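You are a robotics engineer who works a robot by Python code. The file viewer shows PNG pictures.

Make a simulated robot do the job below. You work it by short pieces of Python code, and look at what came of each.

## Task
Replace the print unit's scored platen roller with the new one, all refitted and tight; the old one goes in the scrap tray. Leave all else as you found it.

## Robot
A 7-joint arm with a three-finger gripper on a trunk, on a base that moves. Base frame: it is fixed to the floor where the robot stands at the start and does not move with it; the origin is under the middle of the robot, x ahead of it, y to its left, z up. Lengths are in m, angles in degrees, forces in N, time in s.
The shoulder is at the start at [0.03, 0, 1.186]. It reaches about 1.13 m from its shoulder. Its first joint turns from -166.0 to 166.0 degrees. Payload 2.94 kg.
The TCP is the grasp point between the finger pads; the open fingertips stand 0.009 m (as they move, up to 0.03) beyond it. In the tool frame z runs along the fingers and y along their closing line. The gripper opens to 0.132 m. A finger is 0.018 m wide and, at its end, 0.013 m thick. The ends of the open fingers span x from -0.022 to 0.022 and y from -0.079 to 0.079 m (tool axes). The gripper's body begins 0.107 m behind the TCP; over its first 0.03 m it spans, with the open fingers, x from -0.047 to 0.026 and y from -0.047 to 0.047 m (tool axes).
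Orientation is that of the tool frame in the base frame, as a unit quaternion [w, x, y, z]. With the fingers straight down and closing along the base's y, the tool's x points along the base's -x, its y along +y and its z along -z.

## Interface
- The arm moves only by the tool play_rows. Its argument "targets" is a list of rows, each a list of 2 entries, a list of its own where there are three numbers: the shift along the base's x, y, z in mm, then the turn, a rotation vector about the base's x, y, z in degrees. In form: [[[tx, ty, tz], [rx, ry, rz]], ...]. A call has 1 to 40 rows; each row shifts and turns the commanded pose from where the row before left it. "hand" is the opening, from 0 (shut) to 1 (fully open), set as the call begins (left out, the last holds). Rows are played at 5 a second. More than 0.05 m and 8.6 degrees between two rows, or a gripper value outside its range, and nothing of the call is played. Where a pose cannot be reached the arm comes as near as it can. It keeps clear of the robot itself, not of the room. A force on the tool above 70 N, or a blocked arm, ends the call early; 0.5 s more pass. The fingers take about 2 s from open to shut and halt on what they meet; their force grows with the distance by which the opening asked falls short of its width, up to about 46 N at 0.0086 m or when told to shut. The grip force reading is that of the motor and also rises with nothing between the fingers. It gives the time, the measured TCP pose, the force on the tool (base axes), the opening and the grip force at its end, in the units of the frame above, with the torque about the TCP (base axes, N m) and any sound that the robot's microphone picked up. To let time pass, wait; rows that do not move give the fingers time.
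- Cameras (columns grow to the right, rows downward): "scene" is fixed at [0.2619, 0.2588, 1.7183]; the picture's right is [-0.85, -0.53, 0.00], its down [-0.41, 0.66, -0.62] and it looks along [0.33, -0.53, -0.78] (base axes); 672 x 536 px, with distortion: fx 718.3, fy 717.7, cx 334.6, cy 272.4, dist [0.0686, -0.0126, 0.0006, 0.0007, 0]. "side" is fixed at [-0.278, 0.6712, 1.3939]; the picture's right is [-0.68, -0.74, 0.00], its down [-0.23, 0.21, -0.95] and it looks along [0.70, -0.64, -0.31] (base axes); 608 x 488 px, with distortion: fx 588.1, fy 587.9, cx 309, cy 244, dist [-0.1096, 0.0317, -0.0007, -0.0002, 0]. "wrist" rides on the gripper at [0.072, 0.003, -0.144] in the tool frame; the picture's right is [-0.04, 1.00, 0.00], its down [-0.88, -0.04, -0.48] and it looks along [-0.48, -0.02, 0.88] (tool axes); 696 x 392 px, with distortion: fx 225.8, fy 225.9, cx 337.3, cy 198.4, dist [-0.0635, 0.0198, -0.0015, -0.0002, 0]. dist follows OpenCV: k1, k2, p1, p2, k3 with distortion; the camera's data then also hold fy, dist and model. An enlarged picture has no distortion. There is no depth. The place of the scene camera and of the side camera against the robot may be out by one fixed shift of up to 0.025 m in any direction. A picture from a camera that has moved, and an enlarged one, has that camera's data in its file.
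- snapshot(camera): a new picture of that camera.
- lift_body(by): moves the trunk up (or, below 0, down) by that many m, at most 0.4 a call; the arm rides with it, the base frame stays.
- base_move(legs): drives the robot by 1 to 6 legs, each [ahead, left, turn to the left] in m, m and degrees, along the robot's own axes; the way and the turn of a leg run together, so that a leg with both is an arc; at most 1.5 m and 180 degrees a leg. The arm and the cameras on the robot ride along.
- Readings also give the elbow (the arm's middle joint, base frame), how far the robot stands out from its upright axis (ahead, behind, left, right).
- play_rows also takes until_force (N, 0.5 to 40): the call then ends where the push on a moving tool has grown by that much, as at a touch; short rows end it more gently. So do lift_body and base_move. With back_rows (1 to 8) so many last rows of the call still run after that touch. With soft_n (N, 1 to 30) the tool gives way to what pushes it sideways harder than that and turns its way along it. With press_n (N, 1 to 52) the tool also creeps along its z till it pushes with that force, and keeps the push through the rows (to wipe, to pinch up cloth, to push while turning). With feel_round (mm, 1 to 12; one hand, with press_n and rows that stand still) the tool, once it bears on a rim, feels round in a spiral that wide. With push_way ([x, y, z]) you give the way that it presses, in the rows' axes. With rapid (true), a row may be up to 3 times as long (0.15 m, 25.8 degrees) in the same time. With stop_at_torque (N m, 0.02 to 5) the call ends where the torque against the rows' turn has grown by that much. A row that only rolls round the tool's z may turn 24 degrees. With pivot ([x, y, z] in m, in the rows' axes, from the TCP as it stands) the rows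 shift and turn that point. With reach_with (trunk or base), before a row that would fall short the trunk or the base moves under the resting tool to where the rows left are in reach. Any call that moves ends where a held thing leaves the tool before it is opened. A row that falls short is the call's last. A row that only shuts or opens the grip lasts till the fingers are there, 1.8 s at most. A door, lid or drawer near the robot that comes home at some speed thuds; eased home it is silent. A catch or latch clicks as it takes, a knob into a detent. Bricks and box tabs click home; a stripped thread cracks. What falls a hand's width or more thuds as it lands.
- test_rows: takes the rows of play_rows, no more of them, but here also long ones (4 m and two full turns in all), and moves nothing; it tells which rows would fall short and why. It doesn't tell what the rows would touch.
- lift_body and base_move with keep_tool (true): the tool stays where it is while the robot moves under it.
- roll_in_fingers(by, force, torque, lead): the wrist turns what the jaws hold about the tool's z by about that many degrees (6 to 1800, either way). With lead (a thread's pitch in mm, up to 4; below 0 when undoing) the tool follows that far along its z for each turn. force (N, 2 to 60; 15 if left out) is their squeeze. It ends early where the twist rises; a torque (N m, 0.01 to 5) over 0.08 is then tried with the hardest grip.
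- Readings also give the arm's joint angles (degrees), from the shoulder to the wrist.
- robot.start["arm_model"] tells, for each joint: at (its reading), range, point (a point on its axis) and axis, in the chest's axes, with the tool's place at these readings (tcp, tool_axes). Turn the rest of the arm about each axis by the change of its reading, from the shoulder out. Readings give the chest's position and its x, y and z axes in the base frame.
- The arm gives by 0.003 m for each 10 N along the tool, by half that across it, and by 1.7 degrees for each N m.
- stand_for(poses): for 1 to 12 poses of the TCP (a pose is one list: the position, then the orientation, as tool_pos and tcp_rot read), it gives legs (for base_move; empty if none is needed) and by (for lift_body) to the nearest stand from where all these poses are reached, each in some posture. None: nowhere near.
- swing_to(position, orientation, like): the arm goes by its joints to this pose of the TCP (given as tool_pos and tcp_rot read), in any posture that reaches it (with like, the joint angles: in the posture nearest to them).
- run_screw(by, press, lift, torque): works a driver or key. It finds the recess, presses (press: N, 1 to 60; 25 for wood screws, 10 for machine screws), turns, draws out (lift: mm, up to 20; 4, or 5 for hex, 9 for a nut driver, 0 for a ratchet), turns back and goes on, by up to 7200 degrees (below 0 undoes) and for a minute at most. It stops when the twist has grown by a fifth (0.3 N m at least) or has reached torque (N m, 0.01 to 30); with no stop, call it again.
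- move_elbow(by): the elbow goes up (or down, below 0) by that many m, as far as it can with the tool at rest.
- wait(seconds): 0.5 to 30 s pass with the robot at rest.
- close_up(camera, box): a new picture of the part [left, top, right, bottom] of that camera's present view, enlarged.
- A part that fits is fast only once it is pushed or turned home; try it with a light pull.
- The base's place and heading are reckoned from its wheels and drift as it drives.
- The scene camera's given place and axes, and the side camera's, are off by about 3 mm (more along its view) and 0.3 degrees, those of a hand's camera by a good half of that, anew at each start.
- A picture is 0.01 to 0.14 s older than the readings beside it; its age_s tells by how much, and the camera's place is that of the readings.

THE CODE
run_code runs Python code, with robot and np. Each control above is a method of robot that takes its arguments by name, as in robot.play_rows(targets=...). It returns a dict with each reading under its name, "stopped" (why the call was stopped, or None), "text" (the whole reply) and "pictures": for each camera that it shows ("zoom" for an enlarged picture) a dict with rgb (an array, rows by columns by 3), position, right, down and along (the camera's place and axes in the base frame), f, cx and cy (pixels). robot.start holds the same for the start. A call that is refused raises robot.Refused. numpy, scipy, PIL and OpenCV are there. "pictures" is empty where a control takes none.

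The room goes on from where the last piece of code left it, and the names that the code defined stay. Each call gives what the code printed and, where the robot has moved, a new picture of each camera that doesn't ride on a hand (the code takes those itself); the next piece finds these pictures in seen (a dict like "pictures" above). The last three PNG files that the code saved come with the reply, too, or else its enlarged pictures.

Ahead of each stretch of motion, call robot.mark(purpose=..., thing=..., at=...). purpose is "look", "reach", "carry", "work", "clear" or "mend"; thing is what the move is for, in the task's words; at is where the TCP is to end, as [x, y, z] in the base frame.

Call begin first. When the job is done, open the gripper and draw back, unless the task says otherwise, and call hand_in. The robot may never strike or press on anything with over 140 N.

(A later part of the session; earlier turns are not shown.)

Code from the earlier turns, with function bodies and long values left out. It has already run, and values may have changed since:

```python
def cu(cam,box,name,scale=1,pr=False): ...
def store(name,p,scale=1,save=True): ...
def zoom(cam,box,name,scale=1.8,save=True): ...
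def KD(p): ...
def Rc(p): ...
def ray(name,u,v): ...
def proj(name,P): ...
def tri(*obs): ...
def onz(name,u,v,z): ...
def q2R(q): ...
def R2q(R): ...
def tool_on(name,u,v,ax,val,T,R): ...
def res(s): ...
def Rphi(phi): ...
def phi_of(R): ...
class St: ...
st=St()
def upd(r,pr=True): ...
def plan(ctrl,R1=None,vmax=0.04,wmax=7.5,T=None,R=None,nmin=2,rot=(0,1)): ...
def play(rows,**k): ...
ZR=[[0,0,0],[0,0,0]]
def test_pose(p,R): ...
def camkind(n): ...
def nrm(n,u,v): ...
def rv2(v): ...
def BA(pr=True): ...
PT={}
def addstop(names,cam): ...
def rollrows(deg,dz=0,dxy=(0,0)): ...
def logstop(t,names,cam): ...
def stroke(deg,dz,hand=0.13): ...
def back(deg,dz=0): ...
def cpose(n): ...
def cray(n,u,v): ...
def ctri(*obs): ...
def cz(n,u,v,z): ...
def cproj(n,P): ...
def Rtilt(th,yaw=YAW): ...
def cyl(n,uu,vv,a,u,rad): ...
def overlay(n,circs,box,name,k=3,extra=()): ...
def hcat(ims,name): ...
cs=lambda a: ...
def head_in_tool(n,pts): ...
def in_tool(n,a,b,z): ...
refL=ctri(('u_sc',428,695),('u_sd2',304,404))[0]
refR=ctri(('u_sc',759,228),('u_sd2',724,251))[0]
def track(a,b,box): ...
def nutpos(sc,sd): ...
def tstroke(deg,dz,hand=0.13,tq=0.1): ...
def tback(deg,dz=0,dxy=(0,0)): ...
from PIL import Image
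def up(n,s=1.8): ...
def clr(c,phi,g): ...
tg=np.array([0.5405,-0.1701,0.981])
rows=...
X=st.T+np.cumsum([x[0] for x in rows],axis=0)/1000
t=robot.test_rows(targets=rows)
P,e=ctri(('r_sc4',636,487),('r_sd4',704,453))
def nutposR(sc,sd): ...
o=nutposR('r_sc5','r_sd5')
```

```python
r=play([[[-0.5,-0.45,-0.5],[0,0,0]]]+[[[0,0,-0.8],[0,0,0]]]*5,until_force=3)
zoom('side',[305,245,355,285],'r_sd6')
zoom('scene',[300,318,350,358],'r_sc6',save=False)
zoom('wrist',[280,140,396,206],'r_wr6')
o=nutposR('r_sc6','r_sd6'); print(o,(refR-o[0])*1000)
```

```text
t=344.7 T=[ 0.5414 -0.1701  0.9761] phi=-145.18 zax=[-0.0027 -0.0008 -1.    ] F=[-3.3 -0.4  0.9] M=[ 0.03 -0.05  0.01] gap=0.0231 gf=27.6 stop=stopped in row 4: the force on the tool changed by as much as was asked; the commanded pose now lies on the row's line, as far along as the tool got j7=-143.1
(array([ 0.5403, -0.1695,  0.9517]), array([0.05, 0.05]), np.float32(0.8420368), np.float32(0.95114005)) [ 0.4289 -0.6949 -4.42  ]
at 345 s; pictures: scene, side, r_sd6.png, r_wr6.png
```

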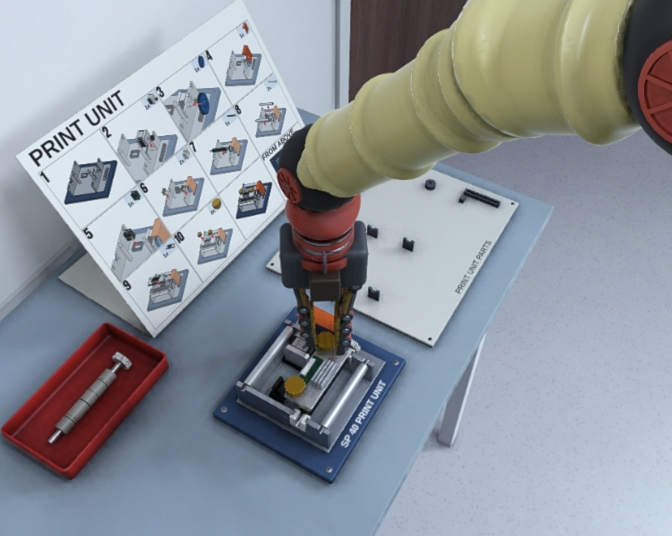

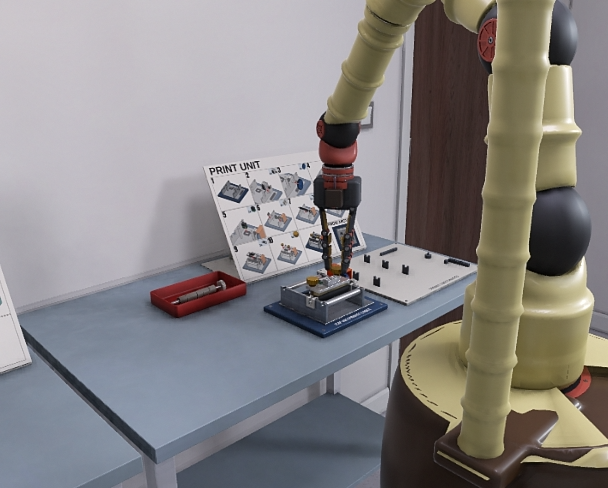

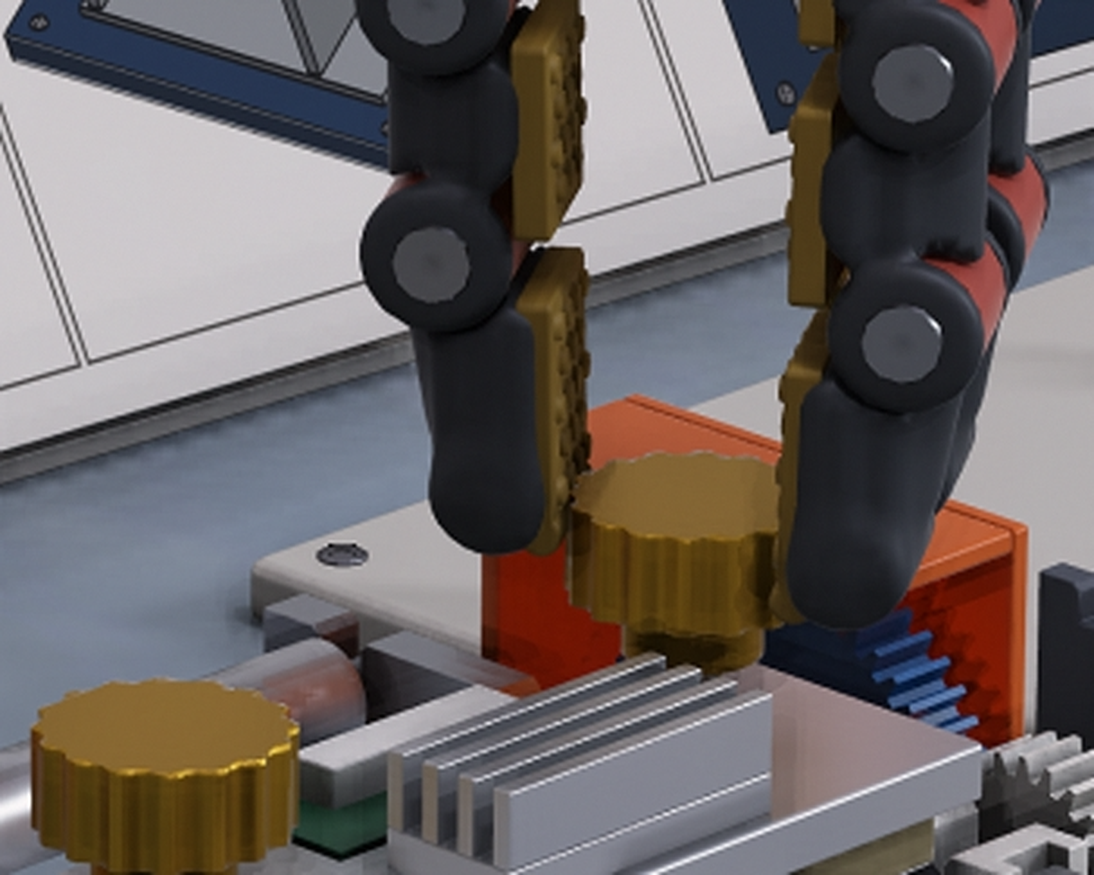

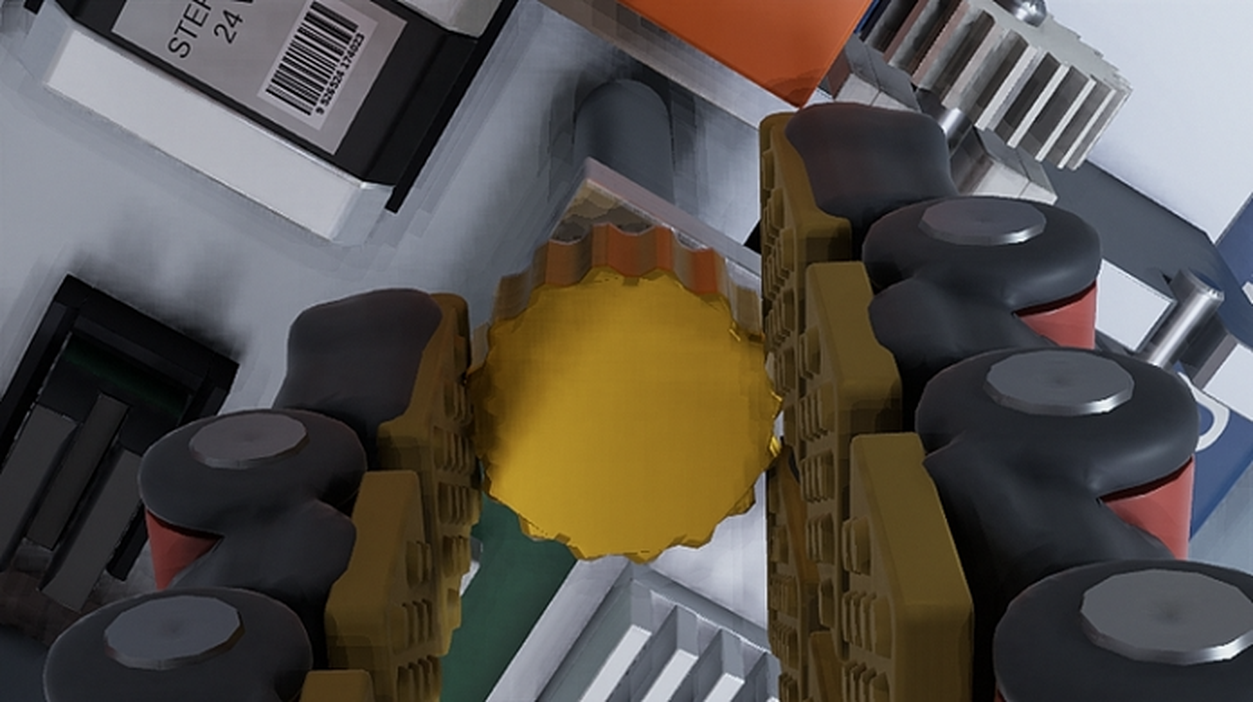

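```python
robot.mark(purpose="work", thing="right thumb nut", at=[0.5405,-0.1701,0.9745])
r=play([[[-0.5,0,-0.7],[0,0,0]]]+rollrows(-275,-0.75),stop_at_torque=0.15)
zoom('side',[305,245,355,285],'r_sd7')
zoom('wrist',[280,140,396,206],'r_wr7')
```

```text
t=348.0 T=[ 0.5406 -0.1691  0.9765] phi=-60.34 zax=[-0.0015  0.0058 -1.    ] F=[-1.6  3.1 -1.2] M=[ 0.   -0.01  0.04] gap=0.0231 gf=28.1 stop=None j7=131.3
at 348 s; pictures: scene, side, r_sd7.png, r_wr7.png
```

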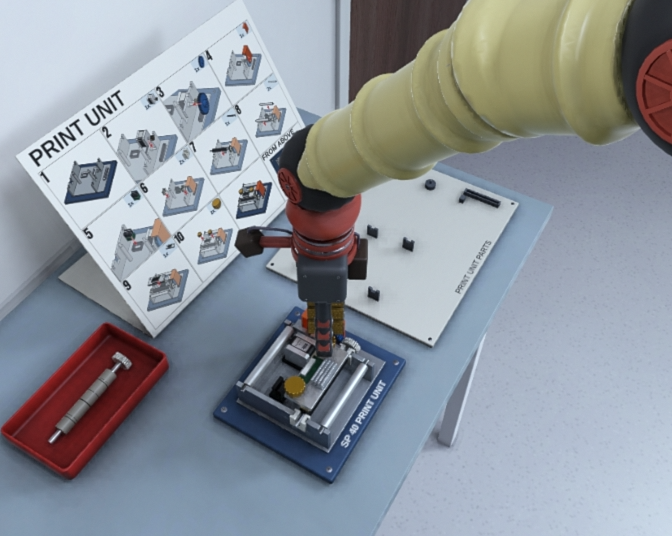

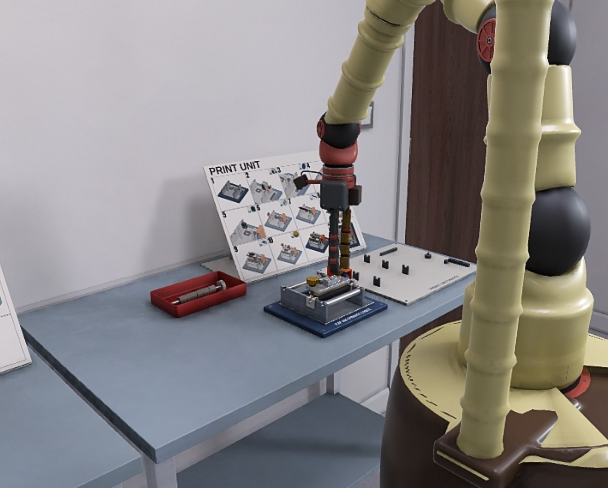

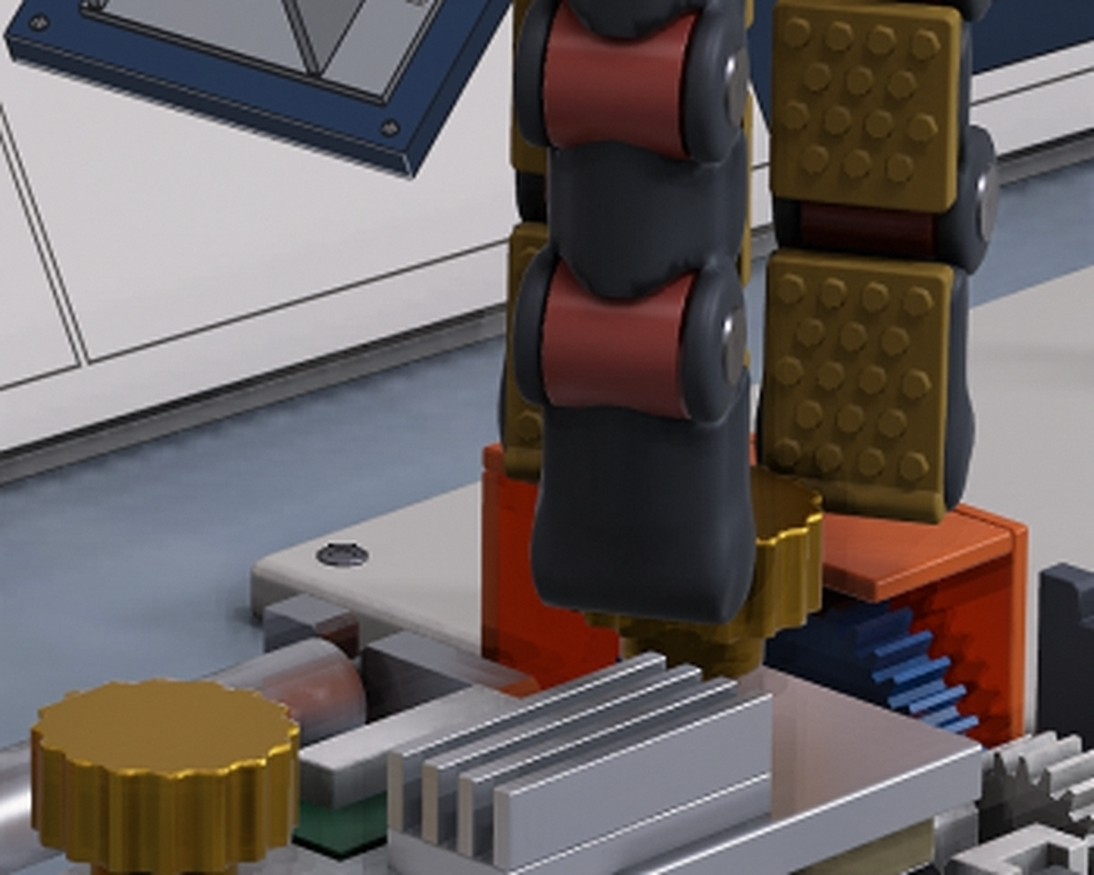

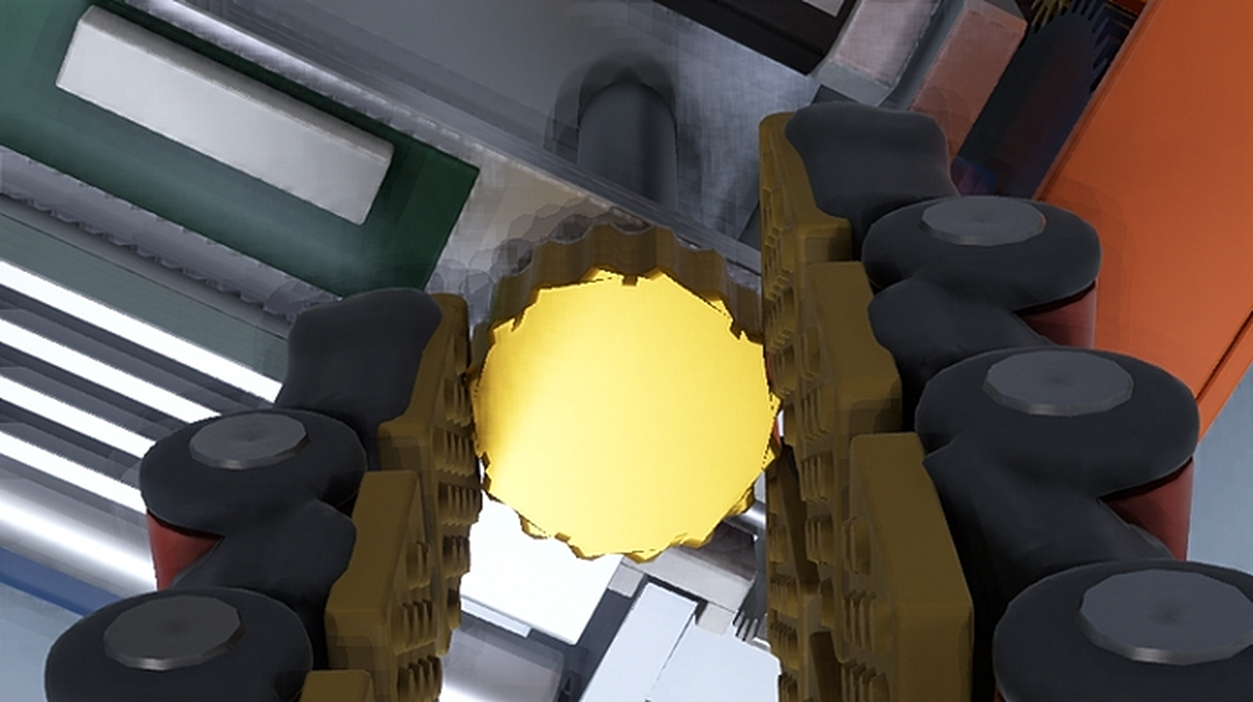

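```python
r=tback(275,0.0)
zoom('side',[305,245,355,285],'r_sd8')
zoom('scene',[300,318,350,358],'r_sc8')
zoom('wrist',[280,140,396,206],'r_wr8')
```

```text
t=352.0 T=[ 0.5408 -0.1696  0.9757] phi=-144.92 zax=[-0.0036 -0.0026 -1.    ] F=[ 0.  -0.6 -0.2] M=[-0.01 -0.03 -0.03] gap=0.0333 gf=0.0 stop=None j7=-143.3
at 352 s; pictures: scene, side, r_sd8.png, r_sc8.png, r_wr8.png
```

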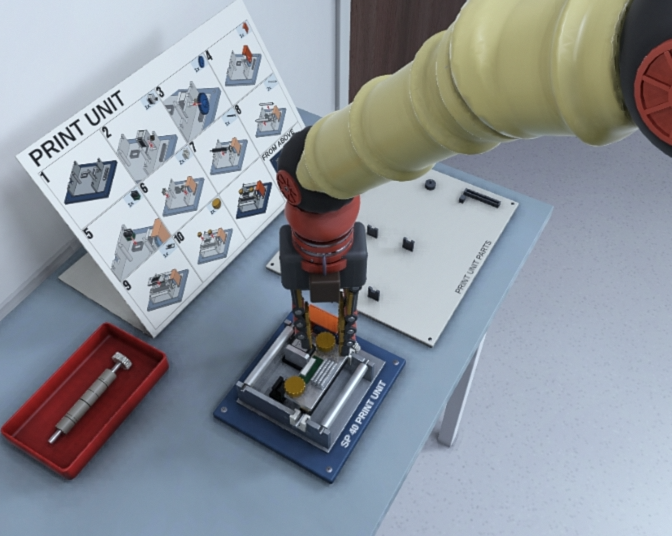

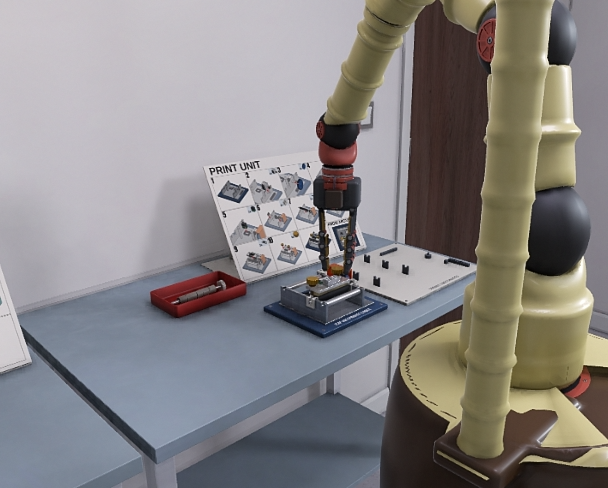

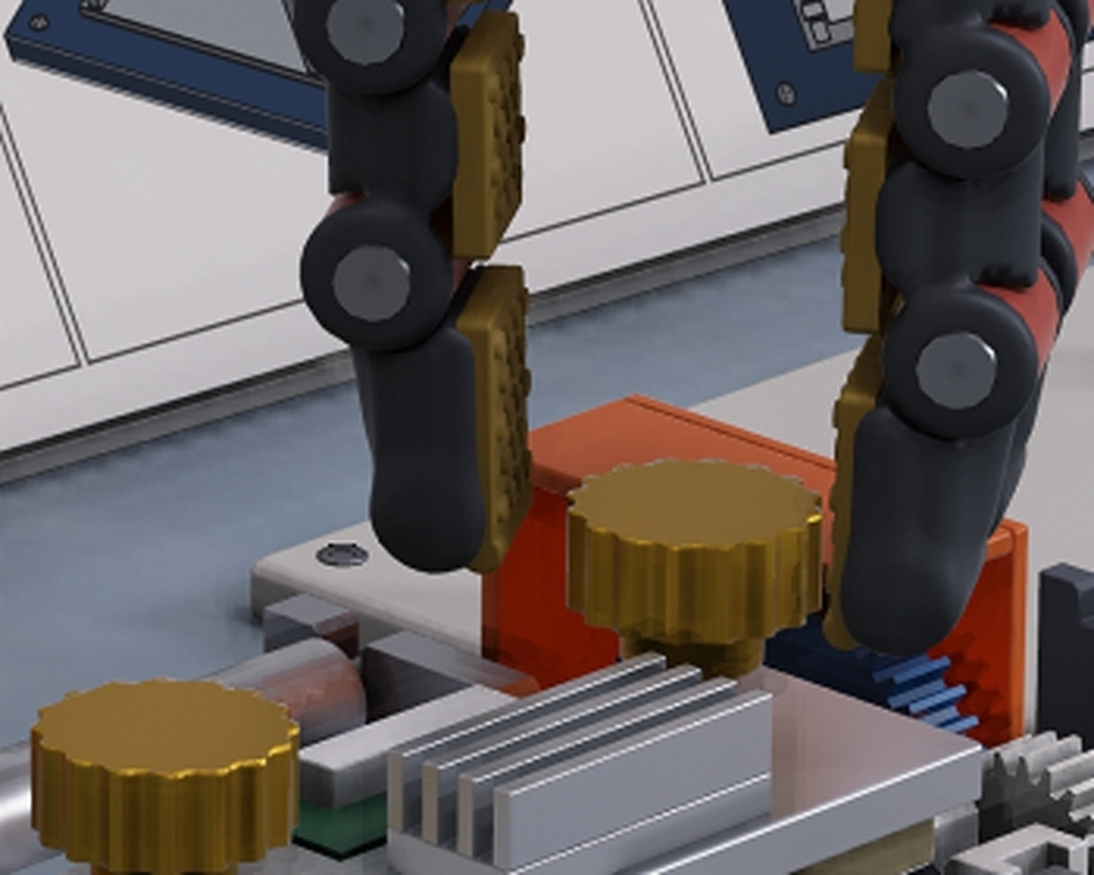

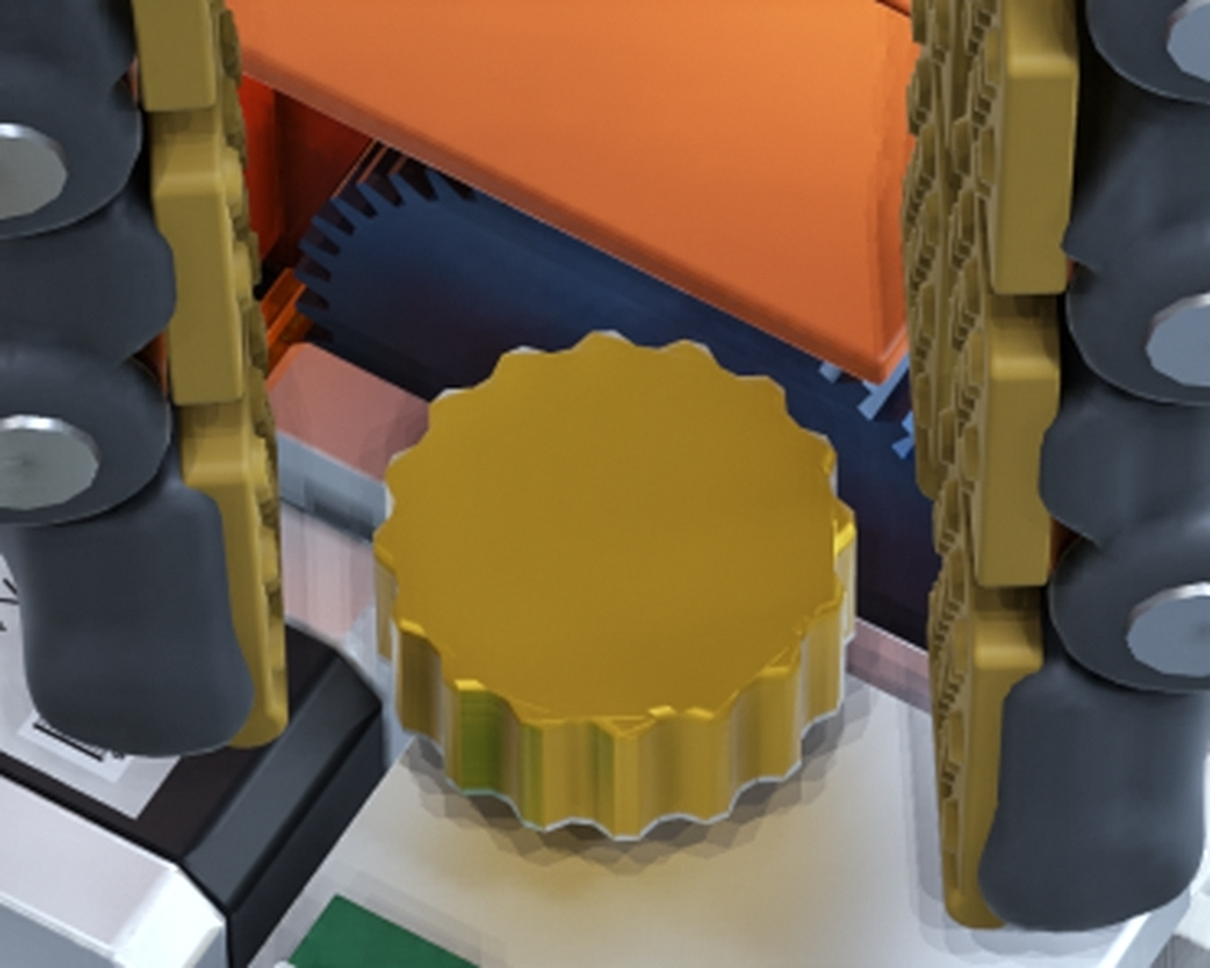

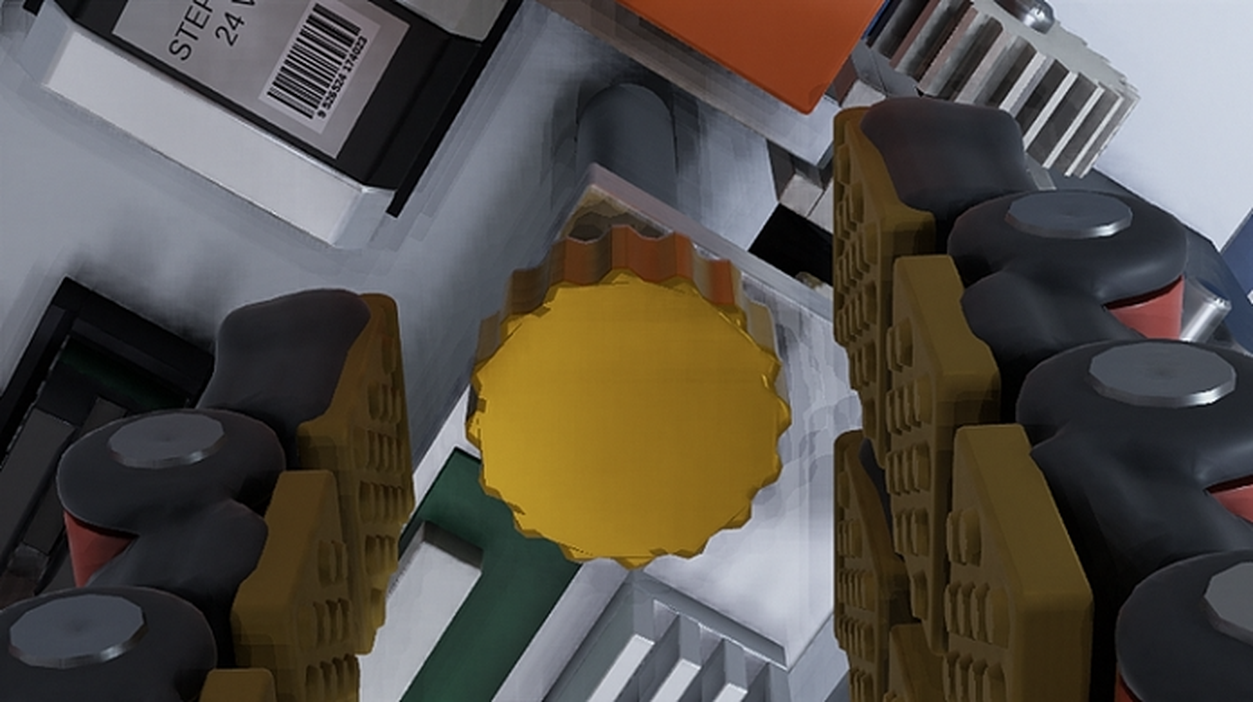

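```python
def measR(tag):
    sd='r_sd'+tag; sc='r_sc'+tag
    zoom('side',[305,245,355,285],sd); zoom('scene',[300,318,350,358],sc,save=False); zoom('wrist',[280,140,396,206],'r_wr'+tag)
    a,qa=track('r_sd8',sd,(305,215,470,400)); b,qb=track('r_sd8',sd,(885,300,1035,480))
    c,qc=track('r_sc8',sc,(10,400,260,700)); e,qe=track('r_sc8',sc,(960,500,1190,850))
    s=(a+b)/2; u=(c+e)/2
    H0,_=ctri(('r_sc8',615,530),('r_sd8',694,503)); H,_=ctri((sc,615+u[0],530+u[1]),(sd,694+s[0],503+s[1]))
    n,qn=track('r_sd8',sd,(580,450,810,560))
    dH=(H-H0)*1000
    print('hand vs ref (mm)',dH,'q',np.round([qa,qb,qc,qe],2),'TCP z est',0.9750+dH[2]/1000,'nut above seat',(535-503-n[1])/9.76,round(float(qn),2))
    return dH,(535-503-n[1])/9.76
r=play([[[0,0,1.3],[0,0,0]],ZR],hand=0.13)
assert 0.021<r['finger_gap']<0.026
r=play(rollrows(-275,-0.76),stop_at_torque=0.1); assert r['stopped'] is None
r=tback(275,0.0)
dH,hn=measR('9')
```

```text
t=353.1 T=[ 0.5409 -0.1696  0.9754] phi=-145.03 zax=[-0.0036 -0.0026 -1.    ] F=[-0.2  0.8  1.2] M=[0.01 0.01 0.02] gap=0.0232 gf=23.0 stop=None j7=-143.2
t=356.1 T=[ 0.5406 -0.1701  0.976 ] phi=-60.09 zax=[ 0.0023  0.0068 -1.    ] F=[1.2 2.6 0.2] M=[-0.05 -0.05  0.  ] gap=0.0232 gf=25.9 stop=None j7=130.8
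t=359.9 T=[ 0.5413 -0.1715  0.9765] phi=-145.03 zax=[-0.0018 -0.0035 -1.    ] F=[ 0.  -0.4 -1. ] M=[-0.01  0.02 -0.01] gap=0.033 gf=0.1 stop=None j7=-143.4
Traceback (most recent call last):
  File "code106", line 16, in <module>
    dH,hn=measR('9')
          ~~~~~^^^^^
  File "code106", line 5, in measR
    c,qc=track('r_sc8',sc,(10,400,260,700)); e,qe=track('r_sc8',sc,(960,500,1190,850))
                                                  ~~~~~^^^^^^^^^^^^^^^^^^^^^^^^^^^^^^^
  File "code74", line 9, in track
    return np.array([i+sub(*m[j,i-1:i+2])-x0,j+sub(*m[j-1:j+2,i])-y0])*s,m.max()
                       ~~~^^^^^^^^^^^^^^^
TypeError: track.<locals>.sub() missing 1 required positional argument: 'r_'
at 360 s; pictures: scene, side, r_sd9.png, r_wr9.png
```

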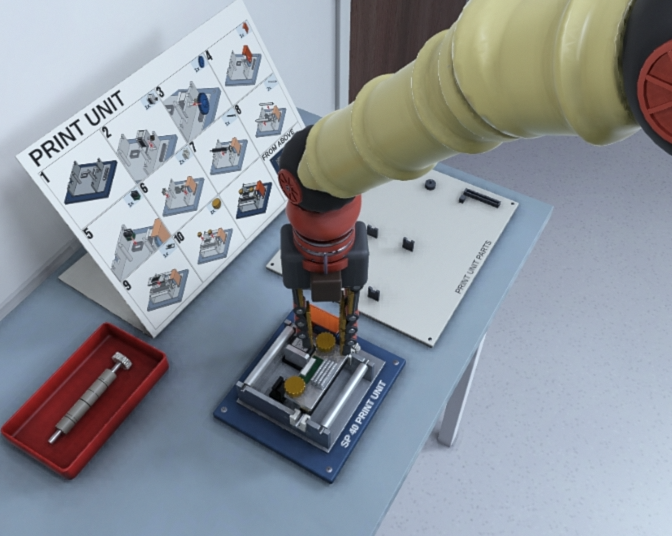

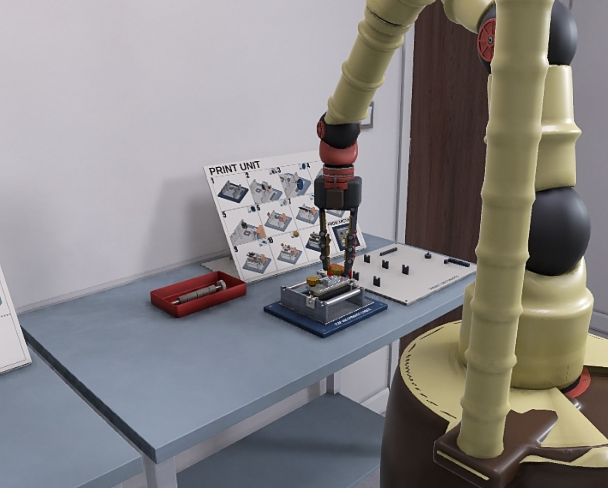

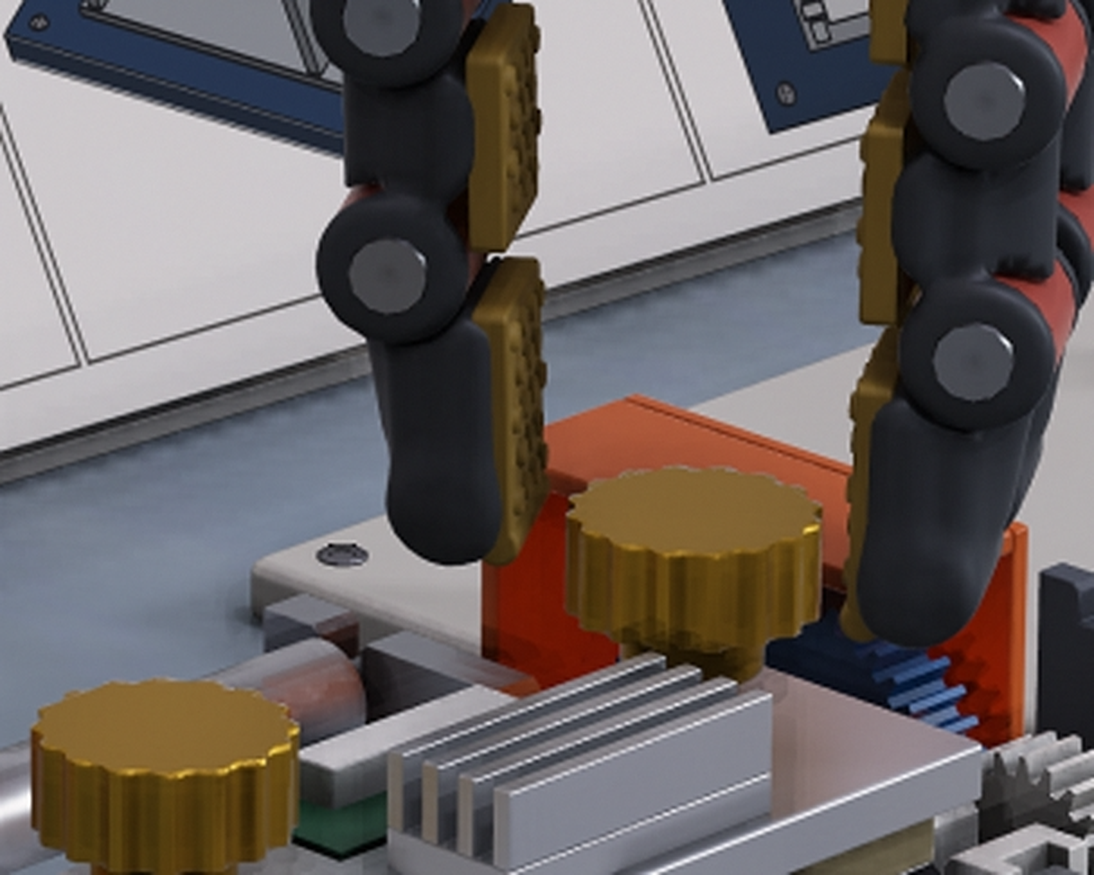

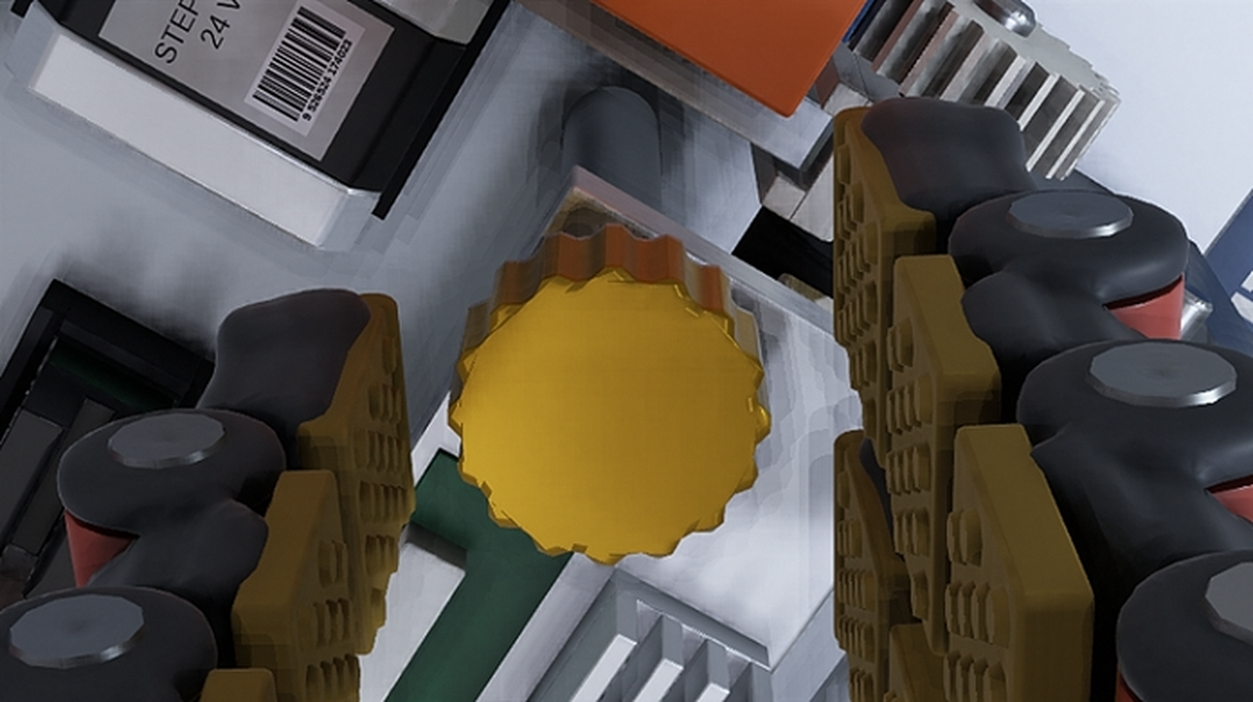

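```python
def measR(tag,take=True):
    sd='r_sd'+tag; sc='r_sc'+tag
    if take: zoom('side',[305,245,355,285],sd); zoom('scene',[300,318,350,358],sc,save=False); zoom('wrist',[280,140,396,206],'r_wr'+tag)
    a,qa=track('r_sd8',sd,(305,215,470,400)); b,qb=track('r_sd8',sd,(885,300,1015,480))
    c,qc=track('r_sc8',sc,(90,380,280,700)); e,qe=track('r_sc8',sc,(950,500,1120,850))
    s=(a+b)/2; u=(c+e)/2
    H0,_=ctri(('r_sc8',615,530),('r_sd8',694,503)); H,_=ctri((sc,615+u[0],530+u[1]),(sd,694+s[0],503+s[1]))
    n,qn=track('r_sd8',sd,(580,450,810,560))
    dH=(H-H0)*1000
    print('hand vs ref (mm)',dH,'q',np.round([qa,qb,qc,qe],2),'TCP z est',0.9750+dH[2]/1000,'nut above seat',(535-503-n[1])/9.76,round(float(qn),2))
    return dH,(535-503-n[1])/9.76
dH,hn=measR('9',False)
p=in_tool('r_wr9',610,415,0.0259); print(p*1000, st.R@(p-[0,0.0003,p[2]])*1000)
p=in_tool('r_wr8',629,418,0.0244); print(p*1000, st.R@(p-[0,0.0003,p[2]])*1000)
```

```text
hand vs ref (mm) [-0.9077 -1.3343  0.7033] q [0.98 0.99 0.99 0.99] TCP z est 0.97570330374082 nut above seat 2.553020883102964 0.88
[ 0.     -0.6654 25.9   ] [ 0.7911  0.5533 -0.0034]
[ 0.3414  0.8125 24.4   ] [-0.2243 -0.5735  0.0024]
at 360 s; pictures: none, as the robot has not moved
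```

```python
def cycle(dH,zgoal,dzs,tag,back=True):
    d=[float(-0.2-dH[0]),float(-0.6-dH[1]),float((zgoal-0.9750)*1000-dH[2])]
    r=play([[d,[0,0,0]],ZR],hand=0.13)
    assert 0.021<r['finger_gap']<0.026
    r=play(rollrows(-275,dzs),stop_at_torque=0.1); assert r['stopped'] is None
    if back:
        lift=float(np.clip(r['ft_force'][2]*0.5,0,1.5))
        r=play([[[0,0,lift],[0,0,0]],ZR]+rollrows(275),hand=0.25,stop_at_torque=0.3) if lift>0.5 else tback(275,0.0)
        assert r['stopped'] is None
        return measR(tag)
dH,hn=cycle(dH,0.9761,-0.6,'10')
```

```text
t=361.5 T=[ 0.5411 -0.1711  0.9776] phi=-144.92 zax=[-0.0009 -0.0018 -1.    ] F=[2.8 4.5 0.4] M=[ 0.06 -0.02 -0.01] gap=0.0238 gf=26.7 stop=None j7=-143.6
t=364.6 T=[ 0.5414 -0.1687  0.9756] phi=-60.34 zax=[-0.0015  0.0058 -1.    ] F=[ 1.6  6.1 -0.3] M=[0.22 0.01 0.02] gap=0.0238 gf=26.4 stop=None j7=131.3
t=369.1 T=[ 0.5424 -0.1705  0.975 ] phi=-144.77 zax=[-0.0018 -0.0036 -1.    ] F=[-0.8 -0.1  0. ] M=[-0.01  0.01  0.02] gap=0.0331 gf=0.0 stop=None j7=-143.7
hand vs ref (mm) [ 0.0904 -1.4008  0.734 ] q [0.94 0.99 0.99 0.99] TCP z est 0.9757340104504219 nut above seat 1.651636936927433 0.82
at 369 s; pictures: scene, side, r_sd10.png, r_wr10.png
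```

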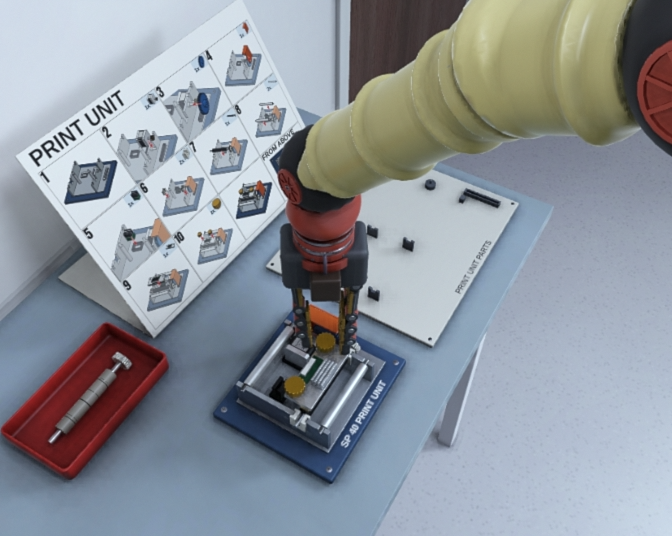

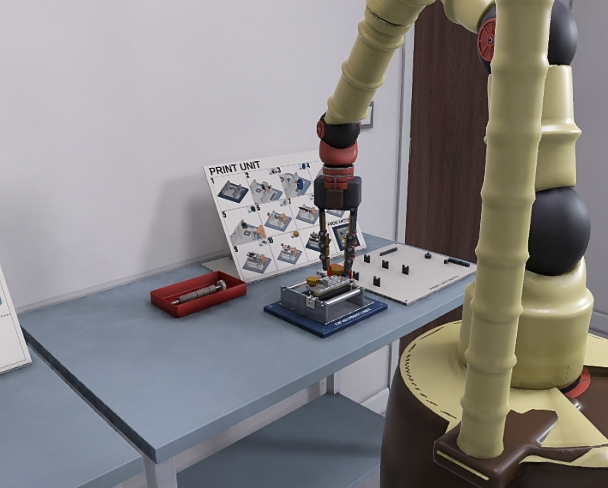

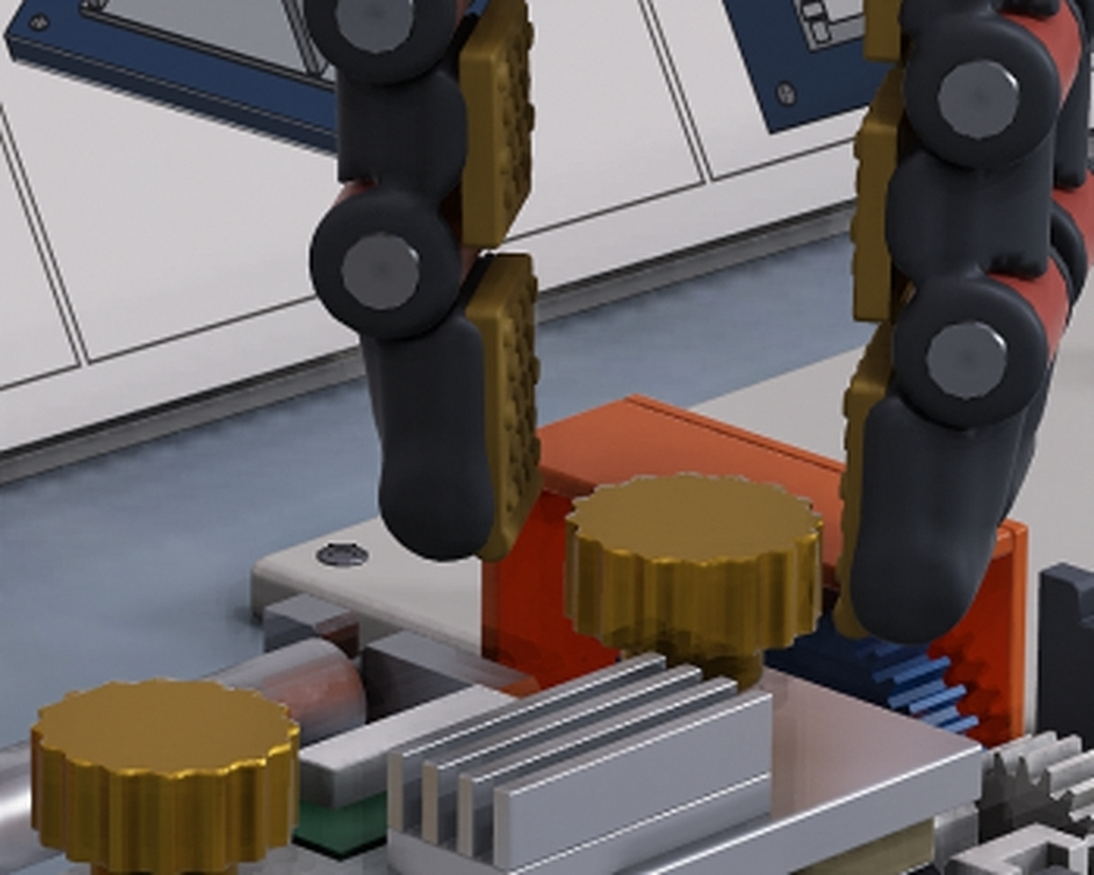

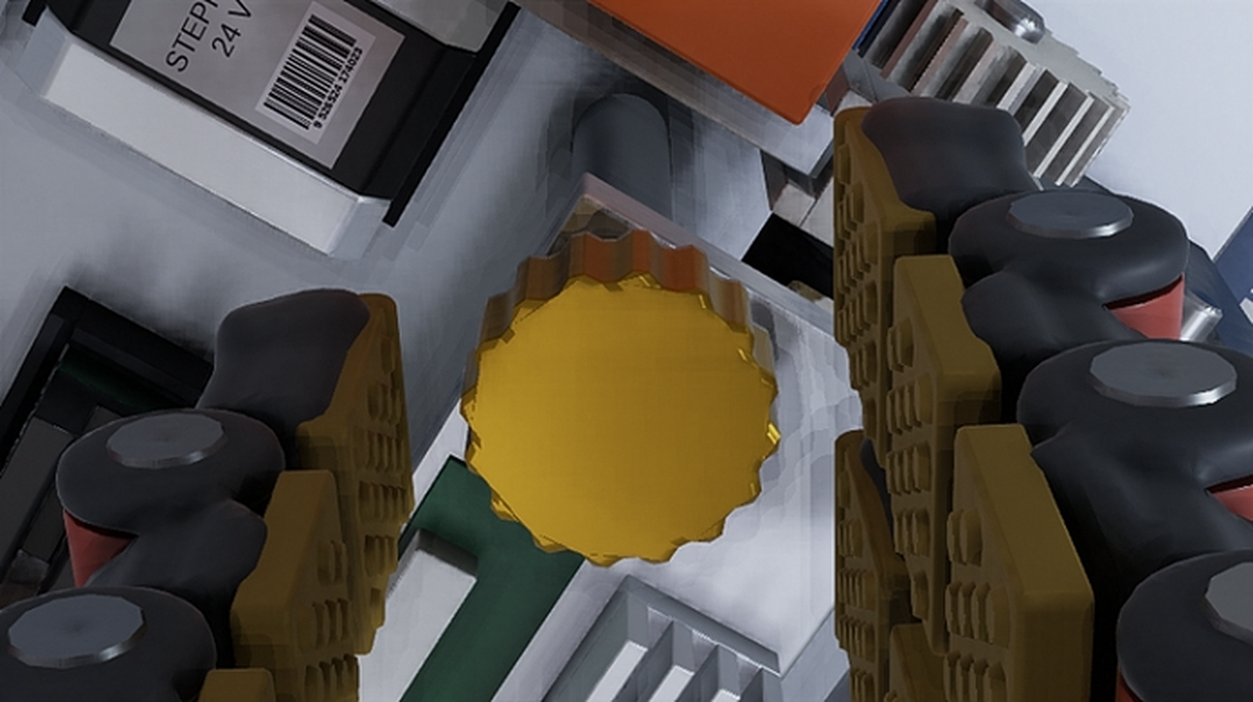

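```python
dH,hn=cycle(dH,0.9754,-0.5,'11')
```

```text
t=370.6 T=[ 0.542  -0.1709  0.976 ] phi=-145.28 zax=[-0.0009 -0.0018 -1.    ] F=[0.3 0.9 0.1] M=[-0.04 -0.07  0.03] gap=0.0236 gf=27.2 stop=None j7=-143.3
t=373.7 T=[ 0.5415 -0.1688  0.9748] phi=-60.34 zax=[-0.0024  0.0014 -1.    ] F=[0.6 3.4 0.5] M=[ 0.04 -0.01 -0.06] gap=0.0236 gf=26.7 stop=None j7=131.4
t=377.3 T=[ 0.5409 -0.1705  0.9762] phi=-144.77 zax=[-0.0027 -0.0009 -1.    ] F=[ 0.  -0.8 -0.1] M=[-0.01  0.01  0.  ] gap=0.0331 gf=0.1 stop=None j7=-143.5
hand vs ref (mm) [-0.5012 -1.4087  0.3413] q [0.99 0.99 0.99 0.99] TCP z est 0.9753412840841387 nut above seat 0.8043430802252423 0.82
at 377 s; pictures: scene, side, r_sd11.png, r_wr11.png
```

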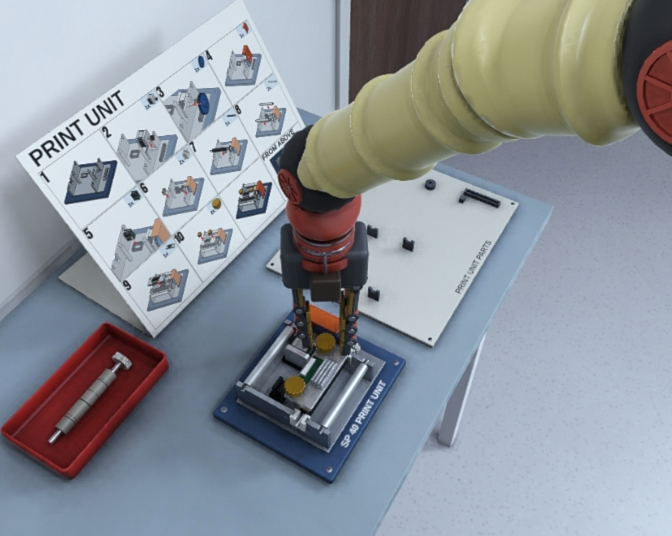

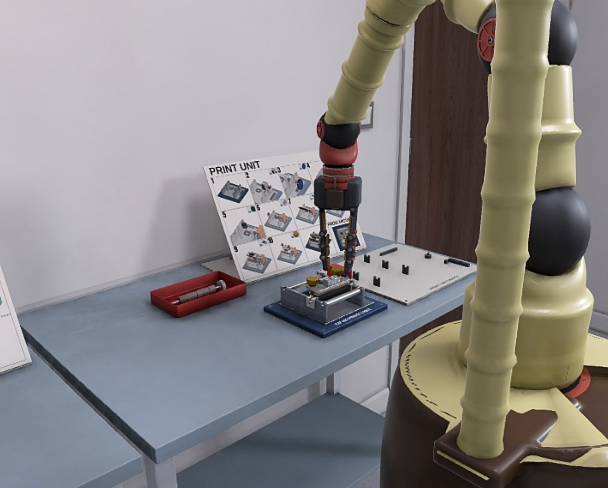

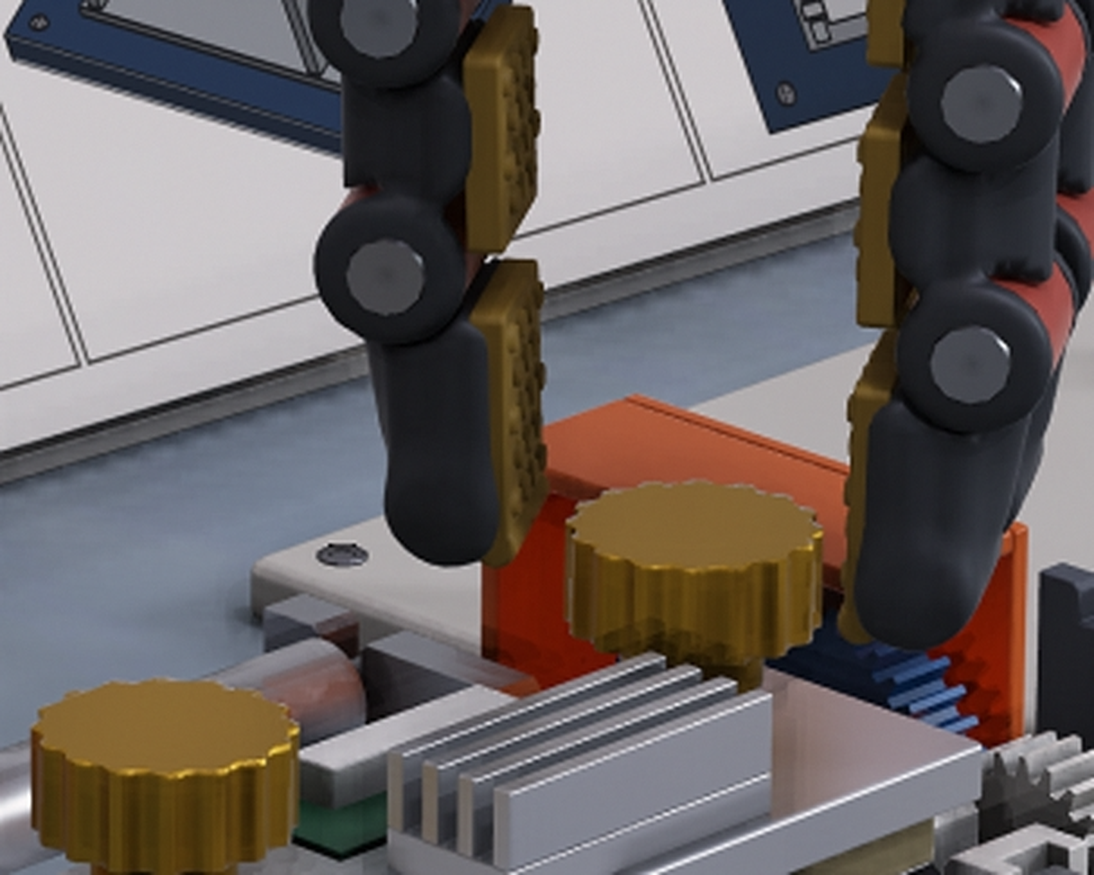

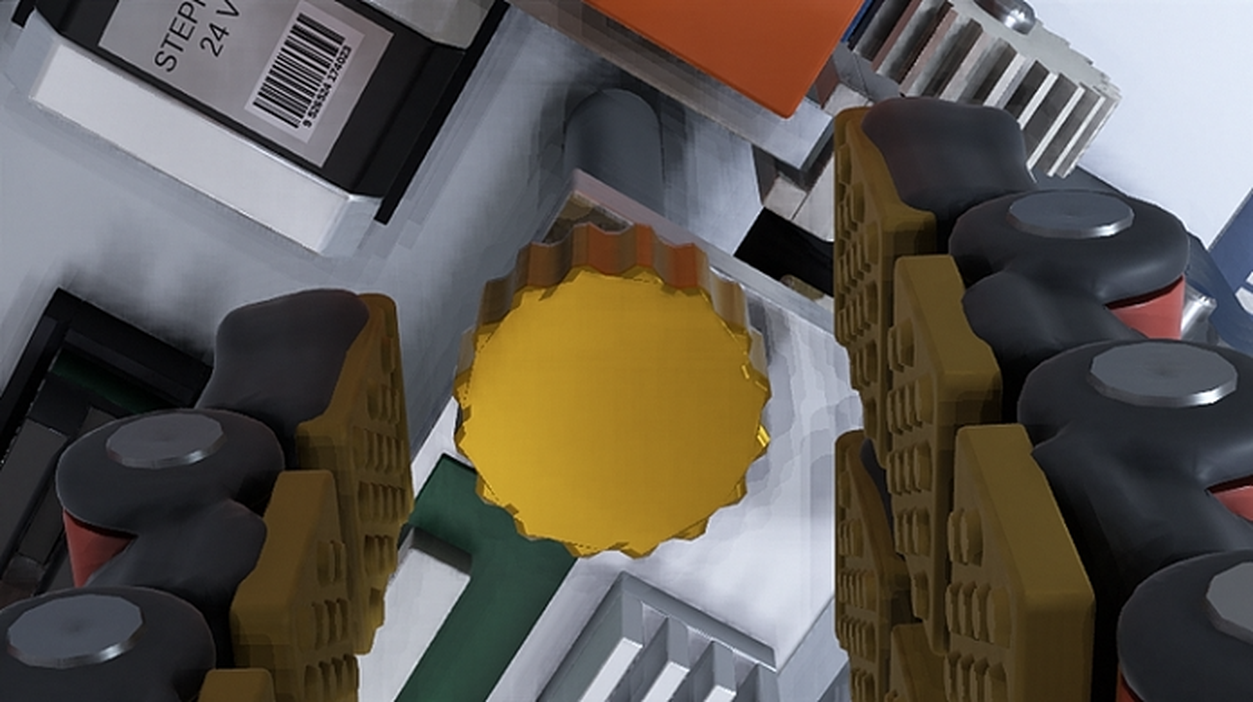

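```python
zoom('side',[295,255,365,311],'n_sd2',save=False)
A=np.array(up('u_sd2',5.4).crop((1550,500,2350,1100))); B=np.array(up('n_sd2',5.4).crop((1550,500,2350,1100)))
Image.fromarray(np.hstack([A,B])).save('c1.png')
print(track('u_sd2','n_sd2',(565,190,740,300)), track('u_sd2','n_sd2',(185,325,365,440)))
print(st.last['text'])
```

```text
(array([ 3.0863, -8.5461]), np.float32(0.8152078)) (array([-0.4396,  0.028 ]), np.float32(0.985958))
clock: 377.3
tool_pos: [0.5409, -0.1705, 0.9762]
tcp_rot: [0.001, 0.888, -0.46, -0.001]
ft_force: [0.0, -0.8, -0.1]
ft_torque: [-0.01, 0.01, 0.0]
finger_gap: 0.0331
grasp_force: 0.1
joint angles: [18.5, 11.3, 34.2, 93.6, -0.2, 40.7, -143.5]
elbow: [0.2525, -0.0755, 1.5323]
joints allow a turn about the tool's z of: [310.0, -20.0]
trunk travel left (down, up): [-0.25, 0.29]
robot x, y, heading: [-0.0015, -0.0002, -0.0]
stands out: [0.604, 0.27, 0.27, 0.27]
chest position: [0.0052, -0.0, 1.1851]
chest axes: [[1.0, 0.0, -0.0043], [0.0, 1.0, 0.0003], [0.0043, -0.0003, 1.0]]
at 377 s; pictures: c1.png
```

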